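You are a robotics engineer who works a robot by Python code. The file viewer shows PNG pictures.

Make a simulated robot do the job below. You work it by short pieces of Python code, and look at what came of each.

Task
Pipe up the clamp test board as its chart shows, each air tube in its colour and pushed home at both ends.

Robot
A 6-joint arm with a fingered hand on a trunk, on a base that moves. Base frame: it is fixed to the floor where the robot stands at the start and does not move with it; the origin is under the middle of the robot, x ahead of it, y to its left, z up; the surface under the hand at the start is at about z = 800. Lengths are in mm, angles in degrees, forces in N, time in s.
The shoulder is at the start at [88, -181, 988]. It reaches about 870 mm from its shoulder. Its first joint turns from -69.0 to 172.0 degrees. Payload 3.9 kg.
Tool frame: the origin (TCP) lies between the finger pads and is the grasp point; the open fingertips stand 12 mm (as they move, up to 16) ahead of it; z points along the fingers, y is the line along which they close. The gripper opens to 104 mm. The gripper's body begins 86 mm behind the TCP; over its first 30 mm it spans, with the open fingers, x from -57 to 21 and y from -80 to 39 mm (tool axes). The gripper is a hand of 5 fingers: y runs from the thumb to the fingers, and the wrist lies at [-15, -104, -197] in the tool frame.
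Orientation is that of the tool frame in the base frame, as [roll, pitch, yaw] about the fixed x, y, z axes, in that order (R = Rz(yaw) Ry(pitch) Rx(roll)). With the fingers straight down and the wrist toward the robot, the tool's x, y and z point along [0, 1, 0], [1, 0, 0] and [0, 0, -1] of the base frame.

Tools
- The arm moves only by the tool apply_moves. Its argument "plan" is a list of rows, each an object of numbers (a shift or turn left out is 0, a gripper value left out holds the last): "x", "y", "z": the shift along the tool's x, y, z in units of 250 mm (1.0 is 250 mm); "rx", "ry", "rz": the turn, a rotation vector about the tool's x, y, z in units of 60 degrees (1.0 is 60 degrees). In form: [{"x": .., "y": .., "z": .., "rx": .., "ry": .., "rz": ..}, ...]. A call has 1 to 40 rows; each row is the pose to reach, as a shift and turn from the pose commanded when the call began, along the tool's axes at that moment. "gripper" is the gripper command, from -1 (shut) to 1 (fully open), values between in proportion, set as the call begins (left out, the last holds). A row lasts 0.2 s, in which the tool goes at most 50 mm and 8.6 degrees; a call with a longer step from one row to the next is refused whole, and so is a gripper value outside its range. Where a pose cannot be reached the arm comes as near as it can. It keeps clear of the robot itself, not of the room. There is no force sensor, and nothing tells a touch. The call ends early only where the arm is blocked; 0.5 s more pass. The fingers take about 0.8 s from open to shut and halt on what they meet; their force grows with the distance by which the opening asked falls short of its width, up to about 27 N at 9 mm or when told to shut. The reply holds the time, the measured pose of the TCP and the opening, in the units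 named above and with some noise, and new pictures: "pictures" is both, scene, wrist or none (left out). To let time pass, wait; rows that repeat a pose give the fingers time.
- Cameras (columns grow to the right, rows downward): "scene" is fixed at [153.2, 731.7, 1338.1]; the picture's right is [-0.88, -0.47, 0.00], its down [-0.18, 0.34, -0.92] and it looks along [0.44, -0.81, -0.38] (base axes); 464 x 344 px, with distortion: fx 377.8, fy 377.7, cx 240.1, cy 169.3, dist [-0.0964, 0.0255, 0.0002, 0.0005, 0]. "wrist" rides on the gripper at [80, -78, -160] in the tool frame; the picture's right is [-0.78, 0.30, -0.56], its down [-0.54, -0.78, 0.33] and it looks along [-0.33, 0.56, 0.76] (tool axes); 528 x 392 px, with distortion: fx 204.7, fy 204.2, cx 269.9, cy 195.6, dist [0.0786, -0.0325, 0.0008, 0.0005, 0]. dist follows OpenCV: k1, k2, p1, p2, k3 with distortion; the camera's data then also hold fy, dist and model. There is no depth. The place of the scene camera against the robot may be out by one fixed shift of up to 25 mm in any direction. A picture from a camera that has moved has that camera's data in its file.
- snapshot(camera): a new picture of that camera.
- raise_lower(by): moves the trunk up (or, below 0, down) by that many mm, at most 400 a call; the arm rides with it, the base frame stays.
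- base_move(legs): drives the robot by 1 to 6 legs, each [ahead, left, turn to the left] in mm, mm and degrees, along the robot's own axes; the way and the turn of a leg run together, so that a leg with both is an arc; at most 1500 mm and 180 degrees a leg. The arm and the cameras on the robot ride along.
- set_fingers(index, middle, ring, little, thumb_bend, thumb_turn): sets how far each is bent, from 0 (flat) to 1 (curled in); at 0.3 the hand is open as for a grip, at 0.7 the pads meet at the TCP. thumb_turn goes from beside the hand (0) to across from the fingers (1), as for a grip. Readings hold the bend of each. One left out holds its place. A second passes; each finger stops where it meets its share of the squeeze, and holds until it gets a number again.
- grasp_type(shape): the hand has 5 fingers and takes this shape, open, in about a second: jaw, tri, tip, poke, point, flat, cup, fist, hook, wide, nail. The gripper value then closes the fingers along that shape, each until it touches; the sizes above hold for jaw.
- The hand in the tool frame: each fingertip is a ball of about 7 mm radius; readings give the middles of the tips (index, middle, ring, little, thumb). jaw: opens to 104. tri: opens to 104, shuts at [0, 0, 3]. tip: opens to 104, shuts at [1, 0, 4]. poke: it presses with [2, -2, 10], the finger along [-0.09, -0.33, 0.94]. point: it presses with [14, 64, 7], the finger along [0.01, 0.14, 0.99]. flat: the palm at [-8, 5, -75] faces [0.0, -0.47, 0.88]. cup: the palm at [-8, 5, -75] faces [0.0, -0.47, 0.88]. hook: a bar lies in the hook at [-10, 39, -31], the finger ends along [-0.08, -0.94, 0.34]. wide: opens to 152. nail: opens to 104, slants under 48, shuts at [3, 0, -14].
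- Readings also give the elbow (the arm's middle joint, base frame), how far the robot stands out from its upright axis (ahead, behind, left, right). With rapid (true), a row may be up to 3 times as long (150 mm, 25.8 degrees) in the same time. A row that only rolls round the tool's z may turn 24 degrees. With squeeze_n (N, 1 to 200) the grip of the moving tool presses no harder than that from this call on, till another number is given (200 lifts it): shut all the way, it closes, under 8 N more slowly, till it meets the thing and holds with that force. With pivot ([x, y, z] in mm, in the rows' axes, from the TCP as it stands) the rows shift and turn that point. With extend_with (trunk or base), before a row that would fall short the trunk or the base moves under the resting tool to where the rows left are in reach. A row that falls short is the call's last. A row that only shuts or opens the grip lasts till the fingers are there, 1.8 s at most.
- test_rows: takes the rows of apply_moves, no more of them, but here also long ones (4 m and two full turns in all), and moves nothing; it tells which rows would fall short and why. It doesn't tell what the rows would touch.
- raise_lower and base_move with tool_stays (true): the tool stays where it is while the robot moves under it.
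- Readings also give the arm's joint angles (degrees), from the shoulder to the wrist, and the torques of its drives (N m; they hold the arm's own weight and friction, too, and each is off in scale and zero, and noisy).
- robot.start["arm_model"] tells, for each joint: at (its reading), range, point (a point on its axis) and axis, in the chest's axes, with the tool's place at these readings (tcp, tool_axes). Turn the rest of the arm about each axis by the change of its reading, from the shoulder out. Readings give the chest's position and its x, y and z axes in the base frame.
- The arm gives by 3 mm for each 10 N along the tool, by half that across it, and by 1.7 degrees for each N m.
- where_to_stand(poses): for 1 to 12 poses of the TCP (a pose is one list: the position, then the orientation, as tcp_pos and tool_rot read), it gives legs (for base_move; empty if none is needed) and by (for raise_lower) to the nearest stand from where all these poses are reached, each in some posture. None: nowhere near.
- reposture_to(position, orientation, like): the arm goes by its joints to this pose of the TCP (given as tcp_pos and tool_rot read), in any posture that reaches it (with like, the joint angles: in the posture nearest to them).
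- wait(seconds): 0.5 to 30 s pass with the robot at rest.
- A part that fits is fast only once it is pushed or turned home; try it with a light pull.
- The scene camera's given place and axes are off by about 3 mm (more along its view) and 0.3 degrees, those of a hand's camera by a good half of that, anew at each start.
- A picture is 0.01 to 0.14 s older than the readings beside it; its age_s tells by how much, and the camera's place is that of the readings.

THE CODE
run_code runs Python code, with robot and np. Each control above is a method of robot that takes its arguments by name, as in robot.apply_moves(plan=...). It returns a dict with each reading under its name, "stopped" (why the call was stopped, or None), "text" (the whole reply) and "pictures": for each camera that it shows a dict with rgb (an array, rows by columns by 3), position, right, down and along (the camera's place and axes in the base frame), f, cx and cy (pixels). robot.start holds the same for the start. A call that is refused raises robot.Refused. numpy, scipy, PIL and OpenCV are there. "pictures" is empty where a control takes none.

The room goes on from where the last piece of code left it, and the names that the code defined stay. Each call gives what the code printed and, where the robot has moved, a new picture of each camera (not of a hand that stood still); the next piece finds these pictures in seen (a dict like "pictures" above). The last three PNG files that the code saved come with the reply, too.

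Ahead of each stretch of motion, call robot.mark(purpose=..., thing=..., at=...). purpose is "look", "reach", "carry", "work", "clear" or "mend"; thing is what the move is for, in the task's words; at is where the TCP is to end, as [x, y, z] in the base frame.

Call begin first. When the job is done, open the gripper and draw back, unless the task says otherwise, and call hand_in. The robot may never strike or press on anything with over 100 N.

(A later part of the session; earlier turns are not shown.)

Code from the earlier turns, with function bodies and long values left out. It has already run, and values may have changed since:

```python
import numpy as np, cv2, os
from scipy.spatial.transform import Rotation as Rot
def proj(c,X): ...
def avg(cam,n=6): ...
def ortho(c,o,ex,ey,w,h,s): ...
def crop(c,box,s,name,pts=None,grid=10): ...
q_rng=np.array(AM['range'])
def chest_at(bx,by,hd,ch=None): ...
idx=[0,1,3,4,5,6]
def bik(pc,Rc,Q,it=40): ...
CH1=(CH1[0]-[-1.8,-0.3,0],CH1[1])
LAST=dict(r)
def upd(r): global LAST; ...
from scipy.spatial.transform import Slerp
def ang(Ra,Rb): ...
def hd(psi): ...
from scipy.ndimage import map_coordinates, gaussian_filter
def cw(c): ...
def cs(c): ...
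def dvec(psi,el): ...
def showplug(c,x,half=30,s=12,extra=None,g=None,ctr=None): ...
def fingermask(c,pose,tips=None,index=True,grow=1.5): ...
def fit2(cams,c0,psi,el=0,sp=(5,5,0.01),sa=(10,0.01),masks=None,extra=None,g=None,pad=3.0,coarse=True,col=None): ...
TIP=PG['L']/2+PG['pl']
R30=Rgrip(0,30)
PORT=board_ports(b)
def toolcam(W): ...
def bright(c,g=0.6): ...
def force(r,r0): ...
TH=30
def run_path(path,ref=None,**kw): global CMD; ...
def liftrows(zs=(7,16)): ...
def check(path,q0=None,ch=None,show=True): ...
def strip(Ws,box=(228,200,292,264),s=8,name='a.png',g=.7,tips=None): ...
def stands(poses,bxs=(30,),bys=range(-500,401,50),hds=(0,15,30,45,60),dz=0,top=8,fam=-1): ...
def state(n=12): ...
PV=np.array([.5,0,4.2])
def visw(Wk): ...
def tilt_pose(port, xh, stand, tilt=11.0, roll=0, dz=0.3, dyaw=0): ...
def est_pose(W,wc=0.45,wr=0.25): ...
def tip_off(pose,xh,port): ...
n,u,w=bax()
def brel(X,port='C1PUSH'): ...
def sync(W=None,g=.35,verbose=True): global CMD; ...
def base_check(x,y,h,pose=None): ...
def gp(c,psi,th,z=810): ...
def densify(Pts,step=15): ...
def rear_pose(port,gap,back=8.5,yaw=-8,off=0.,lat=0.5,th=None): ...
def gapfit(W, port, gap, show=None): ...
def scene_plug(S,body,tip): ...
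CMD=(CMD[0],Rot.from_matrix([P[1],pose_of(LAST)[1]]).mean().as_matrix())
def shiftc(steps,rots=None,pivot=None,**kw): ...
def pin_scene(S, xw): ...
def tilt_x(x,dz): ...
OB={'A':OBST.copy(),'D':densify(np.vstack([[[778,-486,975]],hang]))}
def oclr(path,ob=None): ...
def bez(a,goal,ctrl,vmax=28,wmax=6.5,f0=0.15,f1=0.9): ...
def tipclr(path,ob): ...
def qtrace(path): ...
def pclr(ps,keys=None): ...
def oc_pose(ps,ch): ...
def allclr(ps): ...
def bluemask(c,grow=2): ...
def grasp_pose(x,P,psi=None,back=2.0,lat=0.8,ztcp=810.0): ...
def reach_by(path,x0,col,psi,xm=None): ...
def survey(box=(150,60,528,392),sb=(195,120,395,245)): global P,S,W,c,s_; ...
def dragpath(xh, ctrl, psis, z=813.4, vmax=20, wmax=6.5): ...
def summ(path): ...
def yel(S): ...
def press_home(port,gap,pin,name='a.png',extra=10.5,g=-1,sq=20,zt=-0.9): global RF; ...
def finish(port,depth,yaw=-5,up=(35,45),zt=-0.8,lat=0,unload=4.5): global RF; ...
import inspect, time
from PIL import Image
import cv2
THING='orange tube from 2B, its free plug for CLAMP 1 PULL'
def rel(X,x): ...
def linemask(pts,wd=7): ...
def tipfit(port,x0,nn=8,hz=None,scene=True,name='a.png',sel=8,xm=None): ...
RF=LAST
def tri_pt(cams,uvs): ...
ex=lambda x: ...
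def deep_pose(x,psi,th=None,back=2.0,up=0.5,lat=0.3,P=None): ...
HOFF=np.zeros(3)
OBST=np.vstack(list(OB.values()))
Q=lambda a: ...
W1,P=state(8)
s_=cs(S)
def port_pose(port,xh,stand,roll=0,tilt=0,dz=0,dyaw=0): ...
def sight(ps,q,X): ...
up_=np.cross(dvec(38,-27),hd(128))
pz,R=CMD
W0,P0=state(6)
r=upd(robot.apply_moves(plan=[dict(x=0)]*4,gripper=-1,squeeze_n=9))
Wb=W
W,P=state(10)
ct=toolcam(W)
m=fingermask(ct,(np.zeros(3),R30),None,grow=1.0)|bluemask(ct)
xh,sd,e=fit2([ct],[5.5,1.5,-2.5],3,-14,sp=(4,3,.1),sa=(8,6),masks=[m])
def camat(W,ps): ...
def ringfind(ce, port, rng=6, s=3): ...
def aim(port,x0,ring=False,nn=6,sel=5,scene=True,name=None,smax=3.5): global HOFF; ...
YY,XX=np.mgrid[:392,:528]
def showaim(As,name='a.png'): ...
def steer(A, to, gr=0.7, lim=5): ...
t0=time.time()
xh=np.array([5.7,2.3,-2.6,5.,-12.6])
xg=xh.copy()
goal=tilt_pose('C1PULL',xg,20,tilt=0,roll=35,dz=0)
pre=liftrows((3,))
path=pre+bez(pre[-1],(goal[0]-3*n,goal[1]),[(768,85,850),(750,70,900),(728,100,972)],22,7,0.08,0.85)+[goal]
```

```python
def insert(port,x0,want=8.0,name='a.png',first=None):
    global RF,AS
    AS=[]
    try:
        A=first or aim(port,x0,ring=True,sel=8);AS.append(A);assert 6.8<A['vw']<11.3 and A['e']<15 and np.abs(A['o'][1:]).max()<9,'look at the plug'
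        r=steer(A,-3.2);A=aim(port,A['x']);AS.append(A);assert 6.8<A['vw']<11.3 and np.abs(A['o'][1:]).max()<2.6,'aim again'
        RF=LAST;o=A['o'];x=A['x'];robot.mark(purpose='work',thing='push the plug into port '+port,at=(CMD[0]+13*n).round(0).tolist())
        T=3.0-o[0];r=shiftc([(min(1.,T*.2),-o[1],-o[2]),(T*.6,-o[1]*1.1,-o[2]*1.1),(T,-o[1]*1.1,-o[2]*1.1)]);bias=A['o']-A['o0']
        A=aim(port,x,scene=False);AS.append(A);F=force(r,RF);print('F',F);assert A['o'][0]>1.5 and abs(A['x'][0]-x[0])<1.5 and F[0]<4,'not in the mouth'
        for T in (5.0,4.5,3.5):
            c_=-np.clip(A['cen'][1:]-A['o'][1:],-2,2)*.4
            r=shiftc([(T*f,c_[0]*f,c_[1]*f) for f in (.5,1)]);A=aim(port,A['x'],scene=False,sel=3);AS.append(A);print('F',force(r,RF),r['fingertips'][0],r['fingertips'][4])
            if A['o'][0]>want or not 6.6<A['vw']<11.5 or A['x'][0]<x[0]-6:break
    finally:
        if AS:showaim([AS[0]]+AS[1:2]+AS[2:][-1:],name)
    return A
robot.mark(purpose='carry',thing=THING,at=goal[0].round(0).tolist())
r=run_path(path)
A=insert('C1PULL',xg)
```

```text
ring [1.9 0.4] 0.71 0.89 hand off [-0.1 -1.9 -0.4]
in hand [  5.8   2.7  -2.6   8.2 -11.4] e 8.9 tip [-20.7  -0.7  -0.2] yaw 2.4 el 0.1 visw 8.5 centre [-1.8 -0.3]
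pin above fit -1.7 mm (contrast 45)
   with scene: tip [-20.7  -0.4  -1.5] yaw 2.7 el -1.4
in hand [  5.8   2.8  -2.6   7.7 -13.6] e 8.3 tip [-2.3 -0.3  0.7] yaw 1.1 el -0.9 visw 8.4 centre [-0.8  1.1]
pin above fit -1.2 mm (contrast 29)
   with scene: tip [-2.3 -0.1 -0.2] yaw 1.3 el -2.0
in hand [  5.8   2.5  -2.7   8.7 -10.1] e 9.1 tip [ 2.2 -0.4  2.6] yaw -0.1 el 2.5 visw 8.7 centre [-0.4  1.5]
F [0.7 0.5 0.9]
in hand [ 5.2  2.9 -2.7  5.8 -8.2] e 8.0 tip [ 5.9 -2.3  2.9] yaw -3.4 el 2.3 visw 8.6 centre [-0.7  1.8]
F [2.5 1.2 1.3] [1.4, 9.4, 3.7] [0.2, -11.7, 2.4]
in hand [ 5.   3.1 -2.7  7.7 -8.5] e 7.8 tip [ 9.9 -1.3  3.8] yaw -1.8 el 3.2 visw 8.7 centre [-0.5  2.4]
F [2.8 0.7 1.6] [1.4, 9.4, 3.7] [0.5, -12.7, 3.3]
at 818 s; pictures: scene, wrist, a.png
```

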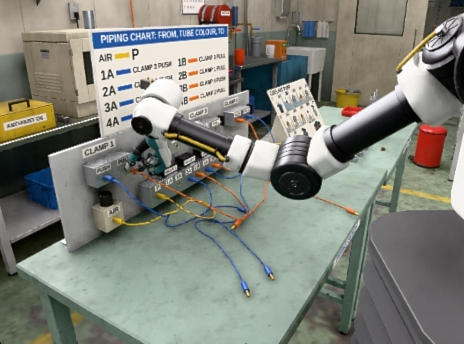

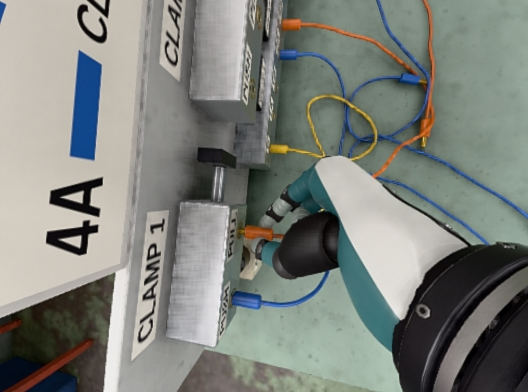

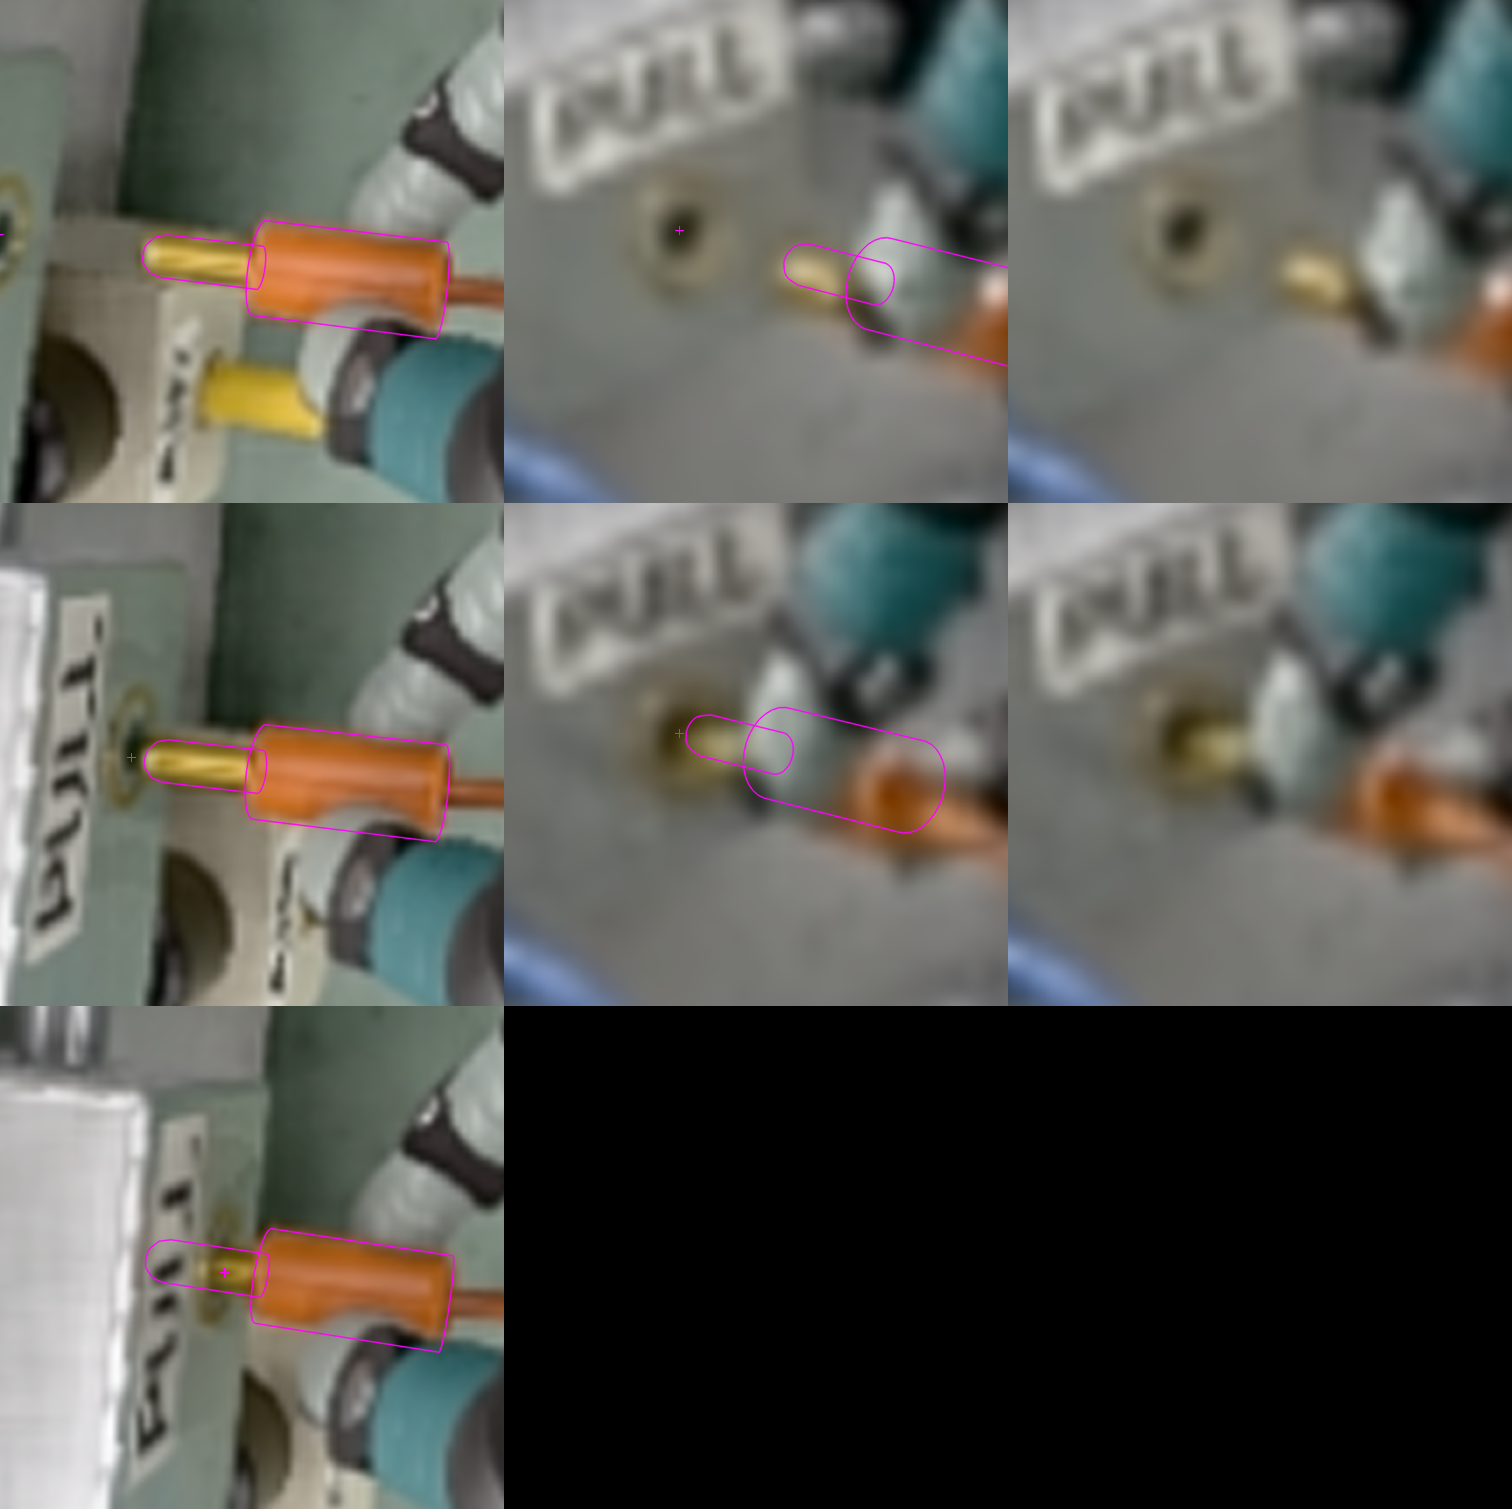

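```python
def to_rear(port,gap,unload=5,yaw=-3,th=None):
    a=CMD;g=rear_pose(port,gap,yaw=yaw,off=0.2,th=th);a2=(a[0]-unload*n-.15*unload*u,a[1])
    r=run_path([(a[0]*.5+a2[0]*.5,a[1]),a2]) if unload>3 else None
    sl=Slerp([0,1],Rot.from_matrix([a2[1],g[1]]));m=max(3,int(np.ceil(ang(a2[1],g[1])/7.5)));fs=(.4,.8,1) if m==3 else np.linspace(0,1,m+1)[1:]
    pa,pg=a2[0]+a2[1]@PV,g[0]+g[1]@PV
    path=[a2,a2]+[(pa+(pg-pa)*min(1,f*(1 if m==3 else 1.4))-sl(f).as_matrix()@PV,sl(f).as_matrix()) for f in fs];check(path)
    r=run_path(path,gripper=-0.62)
    W,P=state(8);ps=est_pose(W,.5,.5);gp_=gapfit(W,port,gap);return gp_,brel(ps[0]+ps[1]@PV,port),W
I=finish('C1PULL',9.6,unload=0.8)
```

```text
rows 7 ikerr 0.0 margin 20 sv 75 dq 8 board 11 table 159 q end [ 47.  14.   0.  53. -36. -94. 121.]
gap 7.2 left 0.2 yaw -0.2 pinch [-40.8  -1.1   0.6]
[1.9, 5.1, 3.6] [0.0, -10.4, 3.2]
F [21.1  1.1 -2.9] [2.3, 2.5, 4.2] [-3.2, -0.6, 2.1]
gap 0.4 left 0.4 yaw 0.1 pinch [-30.3  -1.4   2.5]
Traceback (most recent call last):
  File "code440", line 9, in <module>
    I=finish('C1PULL',9.6,unload=0.8)
  File "code371", line 16, in finish
    assert g_<2.0 and F[0]>17 and ok(tp),'not home'
           ^^^^^^^^^^^^^^^^^^^^^^^^^^^^^
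AssertionError: not home
at 823 s; pictures: scene, wrist, a.png
```

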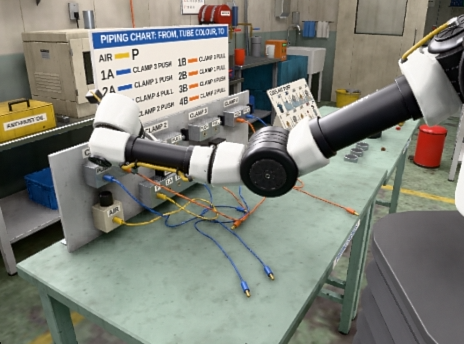

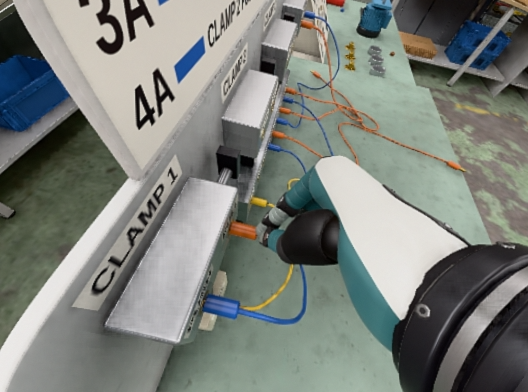

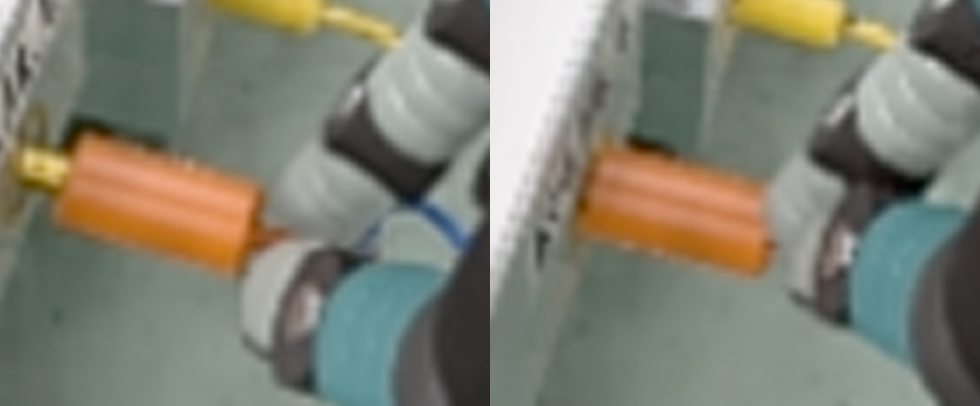

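```python
I=finish('C1PULL',16.0,unload=13,zt=-1.6,up=(40,40))
```

```text
rows 5 ikerr 0.0 margin 22 sv 71 dq 1 board 23 table 182 q end [ 48.  14.   0.  51. -35. -93. 122.]
gap 0.1 left 1.0 yaw -0.0 pinch [-34.4  -0.6  -0.2]
[1.7, 4.4, 4.8] [0.4, -8.5, 4.4]
F [18.4  0.4  1.2] [1.7, 4.4, 4.8] [-0.3, -7.9, 3.2]
gap 1.4 left 1.7 yaw -1.6 pinch [-30.7   0.1  -0.1]
pull F [-3.8 -0.  -0.5] [1.7, 4.4, 4.8] [-0.3, -7.9, 3.2]
gap -0.0 left 1.9 yaw -2.0 pinch [-34.8   0.2  -1.3]
pnp: too few []
front (in,left,up) [0.5 1.  0. ] yaw -0.5 el 1.6 e 6.7 | centre in level frame [ 66.9   7.4 -42. ]
measured - commanded [-2.   0.7 -0.1]
at 833 s; pictures: scene, wrist, a.png, b.png
```

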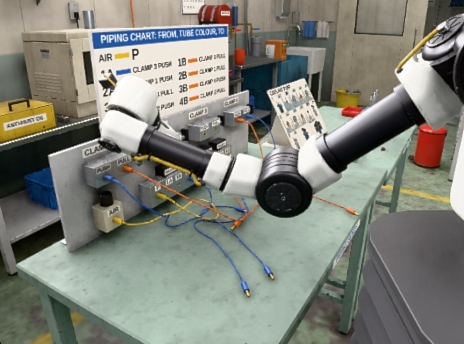

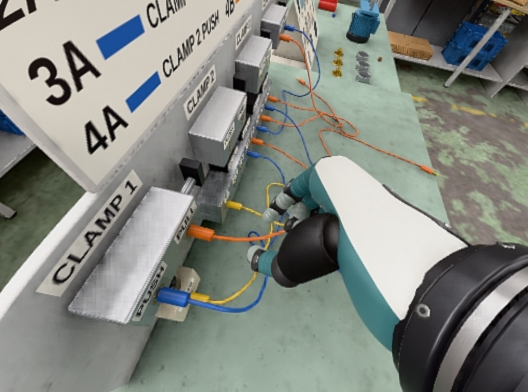

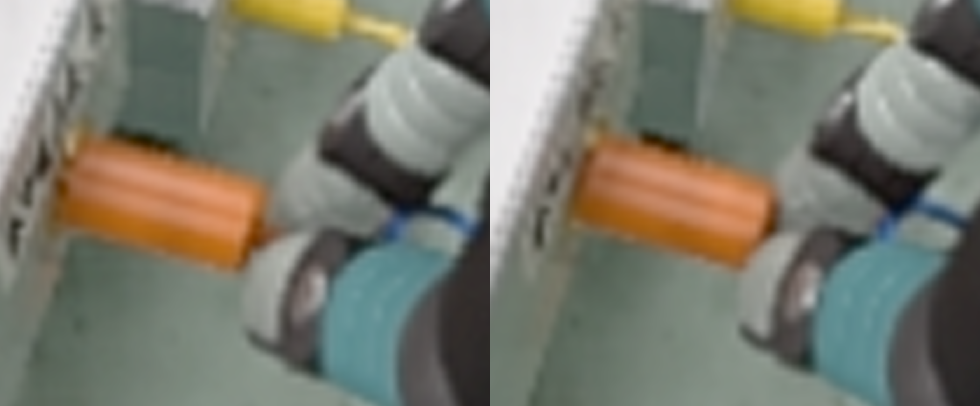

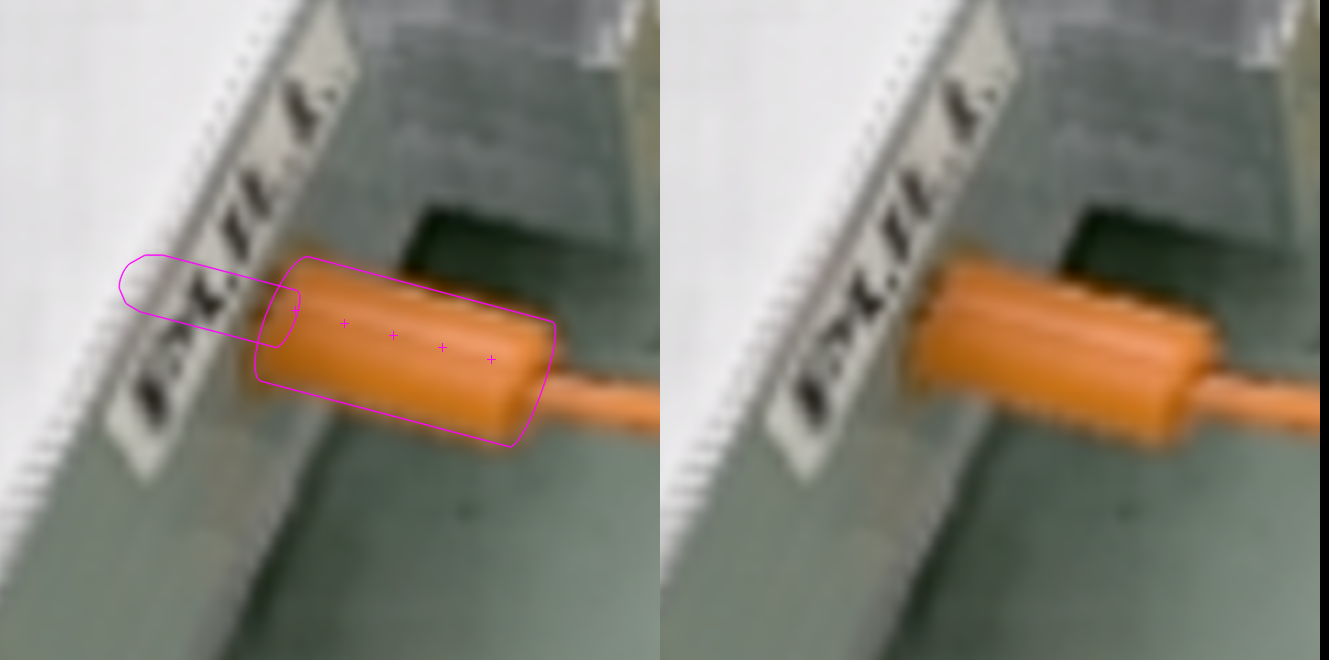

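```python
survey(box=(200,0,528,300),sb=(120,130,370,305))
crop(bright(s_,.85),(190,140,370,250),10,'b.png',None,10)
```

```text
[ 730.   114.6 1016.6] [22.1, 281.5, 28.3]
at 833 s; pictures: a.png, c.png, b.png
```

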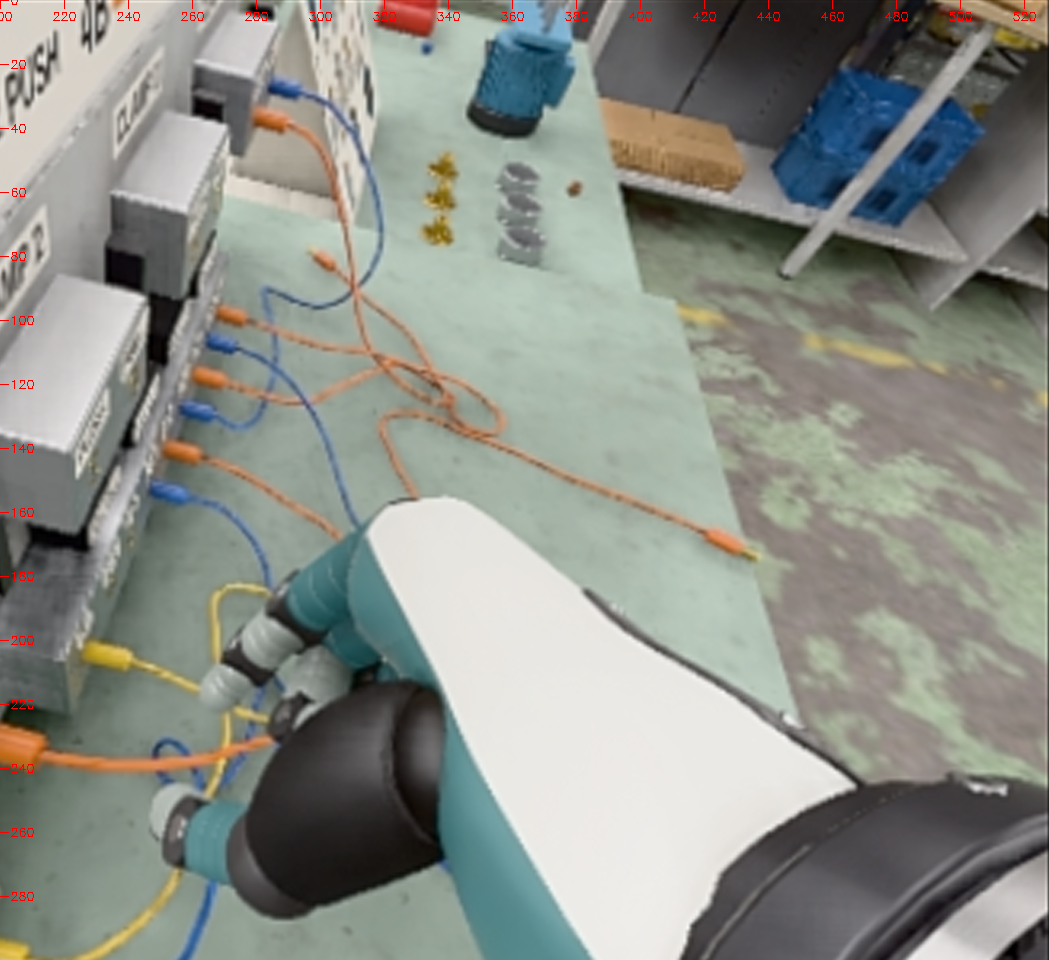

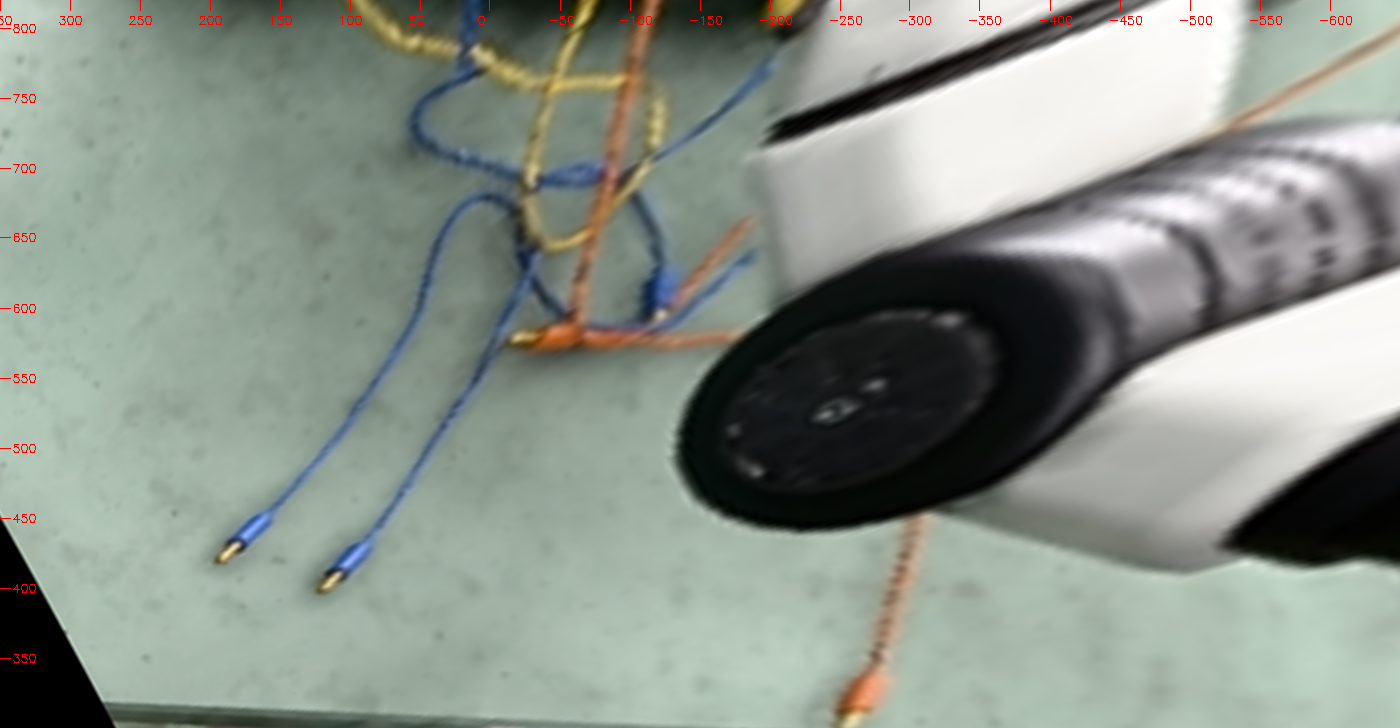

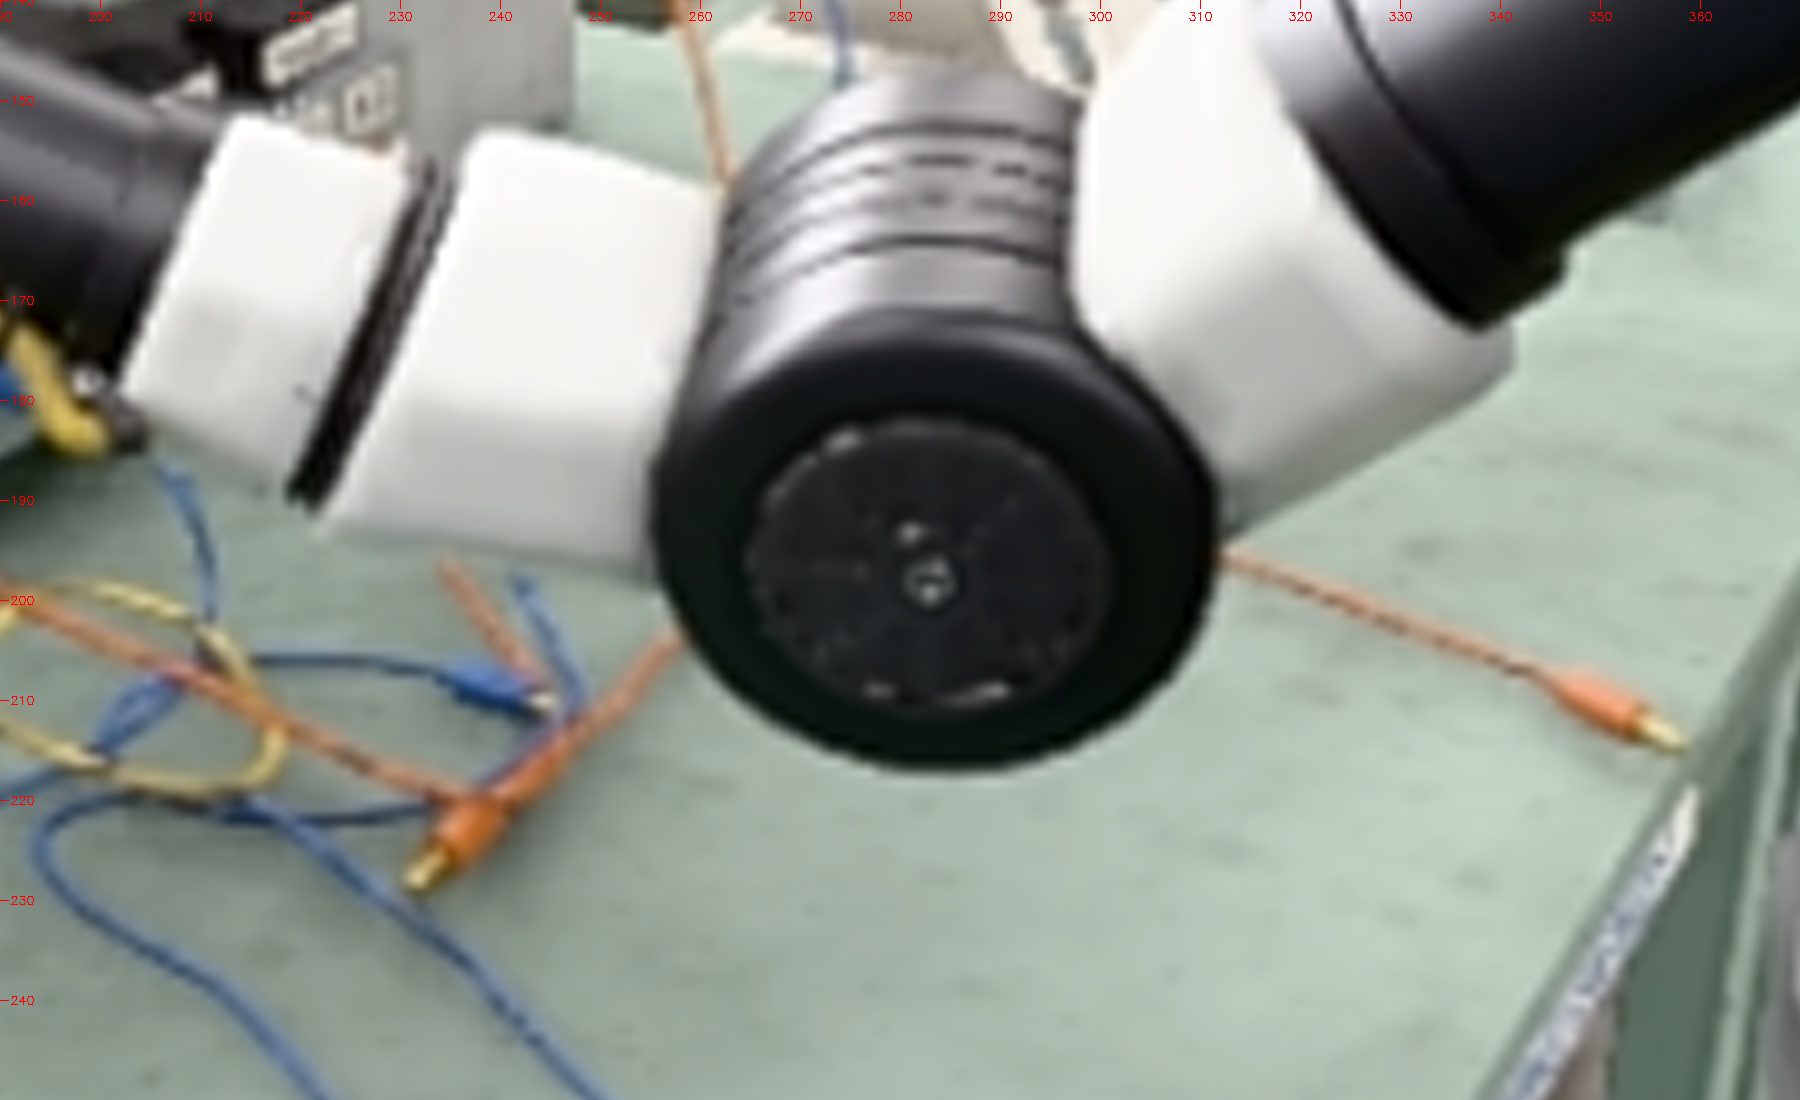

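```python
Wt=dict(AS[-1]['W']);ct_=cw(Wt)
crop(bright(ct_,.8),(280,20,480,230),8,'a.png',None,10)
crop(bright(s_,.85),(160,185,270,245),17,'b.png',None,10)
```

```text
at 833 s; pictures: a.png, b.png
```

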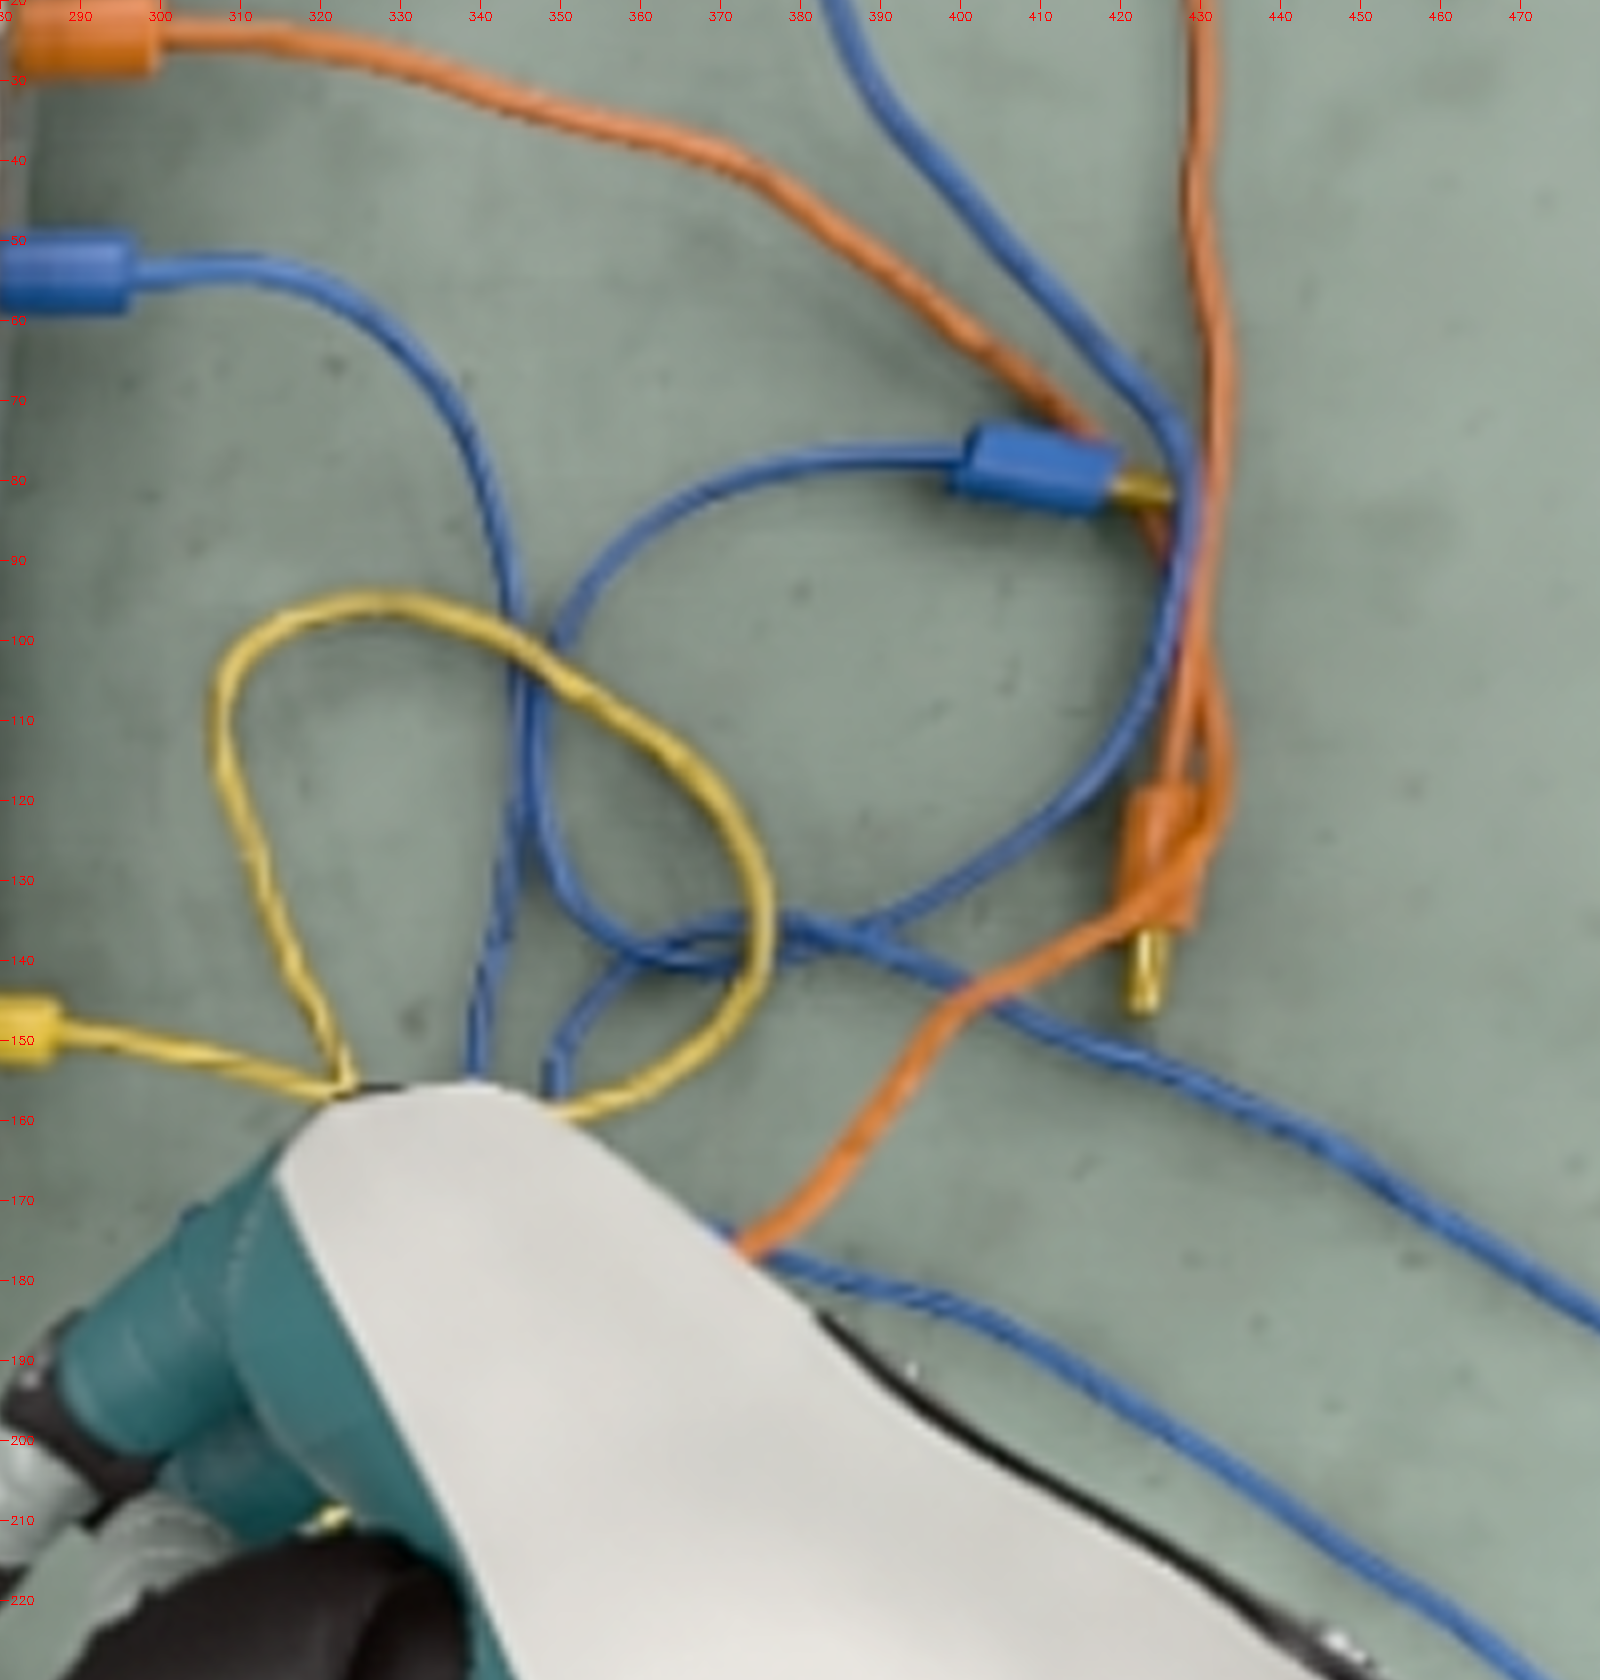

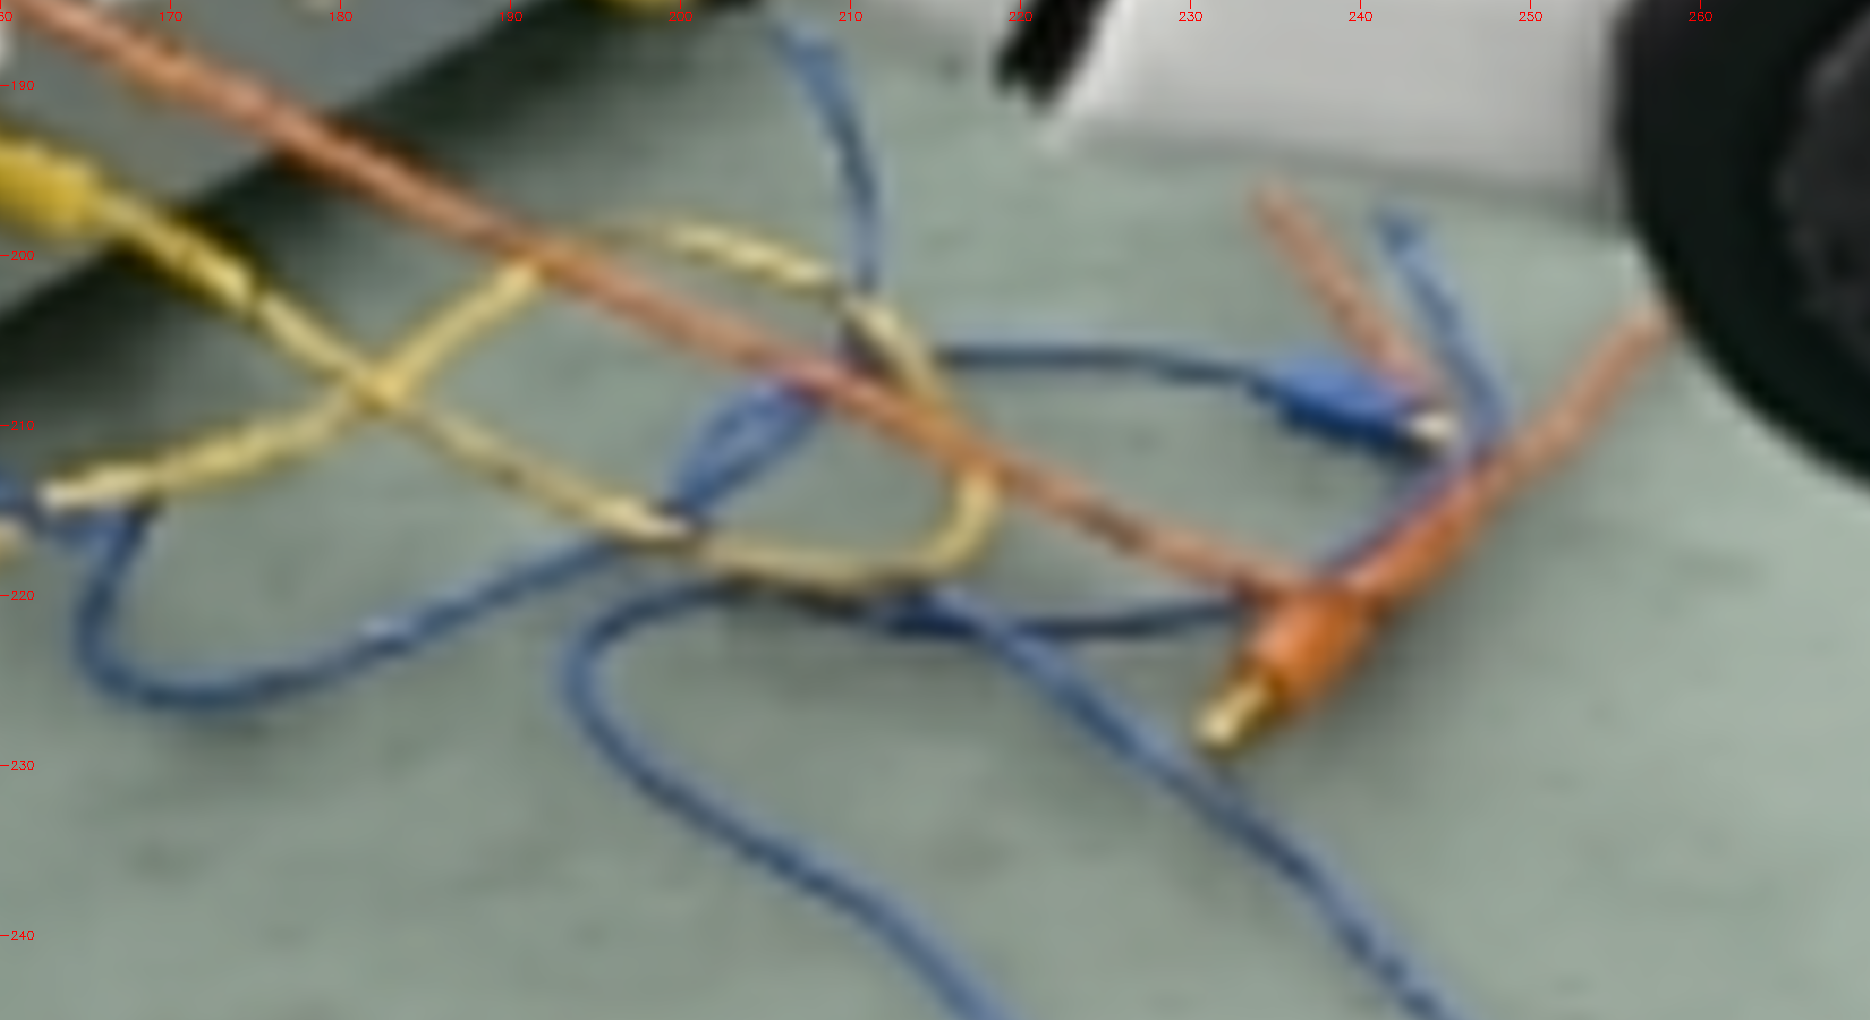

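```python
xH1=scene_plug(s_,(236,223),(231.5,228));xC1=scene_plug(s_,(238.5,208.5),(245,210.5));xH2=scene_plug(s_,(350,210),(358,214))
xB2=scene_plug(s_,(267,269.5),(271,278));xB1=scene_plug(s_,(245,286),(247.5,296))
xn=np.array([5,1.5,-2.6,0,0.])
poses=[gp((583,-160),80,TH,812),gp((540,-290),70,TH,830),gp(xC1,-9,TH,812),gp((470,-70),-40,TH,815),gp(xB1,130,TH,812),gp((490,130),135,TH,812),tilt_pose('1A',xn,20,tilt=0),rear_pose('1A',0,yaw=-5),rear_pose('1B',0,yaw=-5)]
cand,sc=stands(poses,bxs=(25,-30),bys=range(40,301,30),hds=(0,10,20,28,36),top=14)
i=cand.index((25,280,28));print(sc[i].round(0))
```

```text
plug [575.6 -49.3  87.1] sd [0.3 0.9 1.2] e 14.0
plug [ 609.2 -113.8  172.7] sd [1.1 0.8 3.5] e 14.4
plug [ 322.4 -257.9  154.2] sd [0.7 0.6 1.9] e 4.3
plug [417.7 105.6 137.7] sd [0.4 0.4 0.8] e 5.5
plug [437.8 176.6 134. ] sd [0.3 0.4 0.7] e 6.0
(25, 250, 20) [ 7.  6. 33.  3. 31. 43. 28.  7.  7.] q7 [  9. -26. 129. 151.  -4. -16. 122. 130. 128.]
(25, 280, 20) [10.  6. 35.  4. 32. 40. 27.  6.  3.] q7 [ -3. -28. 129. 152.  -5. -18. 120. 129. 127.]
(25, 220, 20) [ 7.  0. 32.  3. 31. 44. 28.  7.  9.] q7 [ 22. -28. 128. 150.  -4. -14. 123. 132. 129.]
(25, 280, 36) [ 2. -5. 13. -2. -1. -0. 36. 29. 26.] q7 [ -68.  -55.  159. -174.   26.  -43.  129.  130.  129.]
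(25, 280, 28) [ 3. -6. 31. -0. 22. 26. 36. 23. 21.] q7 [-38. -46. 141. 165.   4. -17. 122. 127. 125.]
(25, 40, 0) [ 30.  41.   3.  -8. -11.   1. -99. -99. -99.] q7 [ 15.  29. 133. 156. -29. -30. 152. 142. 135.]
(25, 40, 20) [ 36.   5.  20.   4.   7.  20.   0. -99. -99.] q7 [ 46.  94. 132. 156. -13. -14. 142. 153. 149.]
(25, 40, 10) [ 43.  31.  11.  -1.  -2.  10. -99. -99. -99.] q7 [ 28.  48. 131. 155. -22. -23. 141. 144. 142.]
(25, 70, 28) [ 17. -99.  22.  -2.  21.  36.  28.   7.  18.] q7 [  73. -131.  134.  157.   -3.   -5.  132.  141.  136.]
(25, 70, 36) [ -4. -99.  17.  -8.  29.  36.  29.  25.  30.] q7 [-147. -120.  140.  163.    7.    4.  132.  137.  135.]
(25, 100, 0) [ 38.  34.   9.  -2.  -3.   8. -99. -99. -99.] q7 [ 13.  23. 128. 149. -29. -30. 137. 135. 135.]
(25, 40, 28) [ 25. -99.  22.  -2.  16.  30.  23.  -9.  12.] q7 [  69. -139.  134.  158.   -4.   -6.  135.  148.  139.]
(25, 40, 36) [ -3. -99.  17.  -8.  25.  38.  29.  20.  27.] q7 [ 128. -121.  139.  163.    5.    3.  134.  140.  136.]
(25, 70, 0) [ 34.  38.   6.  -5.  -7.   4. -99. -99. -99.] q7 [ 14.  27. 130. 152. -29. -30. 139. 136. 135.]
[ 3. -6. 31. -0. 22. 26. 36. 23. 21.]
at 833 s; pictures: none, as the robot has not moved
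```

```python
def hrange(pts,bases,th=TH,z=812,hs=np.arange(-90,211,10),mmin=7):
    qs=np.array([[0,45,0,70,0,-80,q7] for q7 in (140,60,-30)],float)
    for b in bases:
        ch=chest_at(*b,CH1);out=[]
        for pt in pts:
            ps=[gp(pt,h,th,z) for h in hs];pc=np.array([ch[1].T@(p-ch[0]) for p,R in ps]);Rc=np.array([ch[1].T@R for p,R in ps]);N=len(ps)
            Q,e,pp_,sv=bik(np.repeat(pc,3,0),np.repeat(Rc,3,0),np.tile(qs,(N,1)),60);mg=np.minimum(Q-q_rng[:,0],q_rng[:,1]-Q)[:,idx].min(1)
            ok=np.where((e<1)&(Q[:,5]<0)&(Q[:,1]<90),np.minimum(mg,(sv-20)/1.5),-99).reshape(N,3).max(1)>mmin
            ed=np.diff(np.r_[0,ok,0]);out.append(','.join('%d..%d'%(hs[a],hs[b_-1]) for a,b_ in zip(np.where(ed==1)[0],np.where(ed==-1)[0])))
        print(b,' | '.join(out))
hrange([(583,-160),(540,-290),(610,-114),(470,-60),(430,150),(322,-258),(450,-200)],[(22,281,28),(25,250,15),(25,180,10),(25,100,10),(-50,100,10),(-50,180,20),(-100,100,0),(-150,0,0),(-100,0,10),(-50,-100,10),(0,-200,20),(0,-300,40),(-100,-300,30)])
print(q_rng)
```

```text
(22, 281, 28) -50..30,90..90 | -60..-20 | -50..40,90..100 | -20..20,140..180 | -20..190 |  | 
(25, 250, 15) -60..100 | -60..40,70..70 | -50..100 | -40..80,110..170 | 60..170 | 130..130 | -40..20,100..130
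(25, 180, 10) -50..110 | -60..90 | -50..110 | -40..160 | 90..160 | -40..10,130..170 | -40..60,100..150
(25, 100, 10) -50..130 | -60..110 | -40..130 | 30..160 | 120..170 | -40..30,140..180 | -40..160
(-50, 100, 10) -30..100 | -40..90 | -10..100 | -40..160 | 110..180 | -40..50,110..170 | -50..140
(-50, 180, 20) -40..100 | -50..50,70..80 | -30..100 | -40..160 | 60..180 | -30..-10,130..170 | -40..50,100..130
(-100, 100, 0) 10..70 | -10..70 | 30..60 | 30..130 | 130..140 | -50..150 | -50..110
(-150, 0, 0)  | 10..60 |  | 70..110 |  | -60..150 | -20..110
(-100, 0, 10) 0..90 | -20..90 | 20..90 | 50..140 | 140..150 | -40..160 | -40..140
(-50, -100, 10) 20..120 | -40..130 | 40..110 | 100..160 |  | 40..170 | 50..170
(0, -200, 20) 50..150 | -40..170 | 60..140 | 120..180 |  | 80..180 | 80..180
(0, -300, 40) -10..160 | -10..190 | 10..150 | 100..190 |  | 100..200 | 70..190
(-100, -300, 30) 30..110 | -10..140 | 60..90 | 90..140 |  | 80..180 | 50..170
[[ -66.  170.]
 [ -23.  147.]
 [   0.    0.]
 [   2.  144.]
 [-164.  164.]
 [-115.  115.]
 [-172.  172.]]
at 833 s; pictures: none, as the robot has not moved
```

```python
hrange([(583,-160),(560,-290),(610,-114),(470,-60),(430,150),(322,-258),(450,-200)],[(-10,130,10),(-25,120,10)])
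print(base_check(-15,125,10).round(0))
OB['E']=densify([PORT['2B'],(767,-177,855),(720,-180,845),(660,-165,822),(600,-125,804),(572,-85,805),(570,-55,814),(590,-30,826),(620,0,848),(660,45,885),(700,85,930),(740,108,965),(775,112,975),PORT['C1PULL']],10)
OB['C']=densify([PORT['4A'],(760,-313,854),(725,-306,845),(686,-270,832),(645,-200,815),(600,-140,810)],10)
OB['Y']=densify([PORT['P'],(774,6,855),(752,6,853),(720,2,846),(680,-3,836),(640,-12,828),(630,-35,826),(660,-70,826),(700,-95,822),(735,-100,818),(745,-70,822),(738,-20,832),(722,40,843),(719,75,850),(723,110,849),(737,139,851),(762,161,854),PORT['AIR']],10)
OBST=np.vstack(list(OB.values()))
crop(bright(s_,.85),(100,150,290,260),8,'a.png',proj(s_,np.vstack([OB['E'][::2],OB['Y'][::2]])),10)
```

```text
(-10, 130, 10) -40..110 | -50..90 | -30..110 | -40..170 | 100..170 | -40..30,120..170 | -40..150
(-25, 120, 10) -40..110 | -40..90 | -20..100 | -40..170 | 110..190 | -40..40,120..170 | -50..150
[[ 731.  115. 1017.   67.  221.]
 [ 715.   51. 1017.   79.  221.]
 [ 697.  -12. 1017.   93.  221.]
 [ 677.  -74. 1017.  109.  221.]
 [ 655. -135. 1017.  127.  221.]
 [ 631. -196. 1017.  147.  221.]
 [ 606. -256. 1017.  169.  221.]]
at 833 s; pictures: a.png
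```

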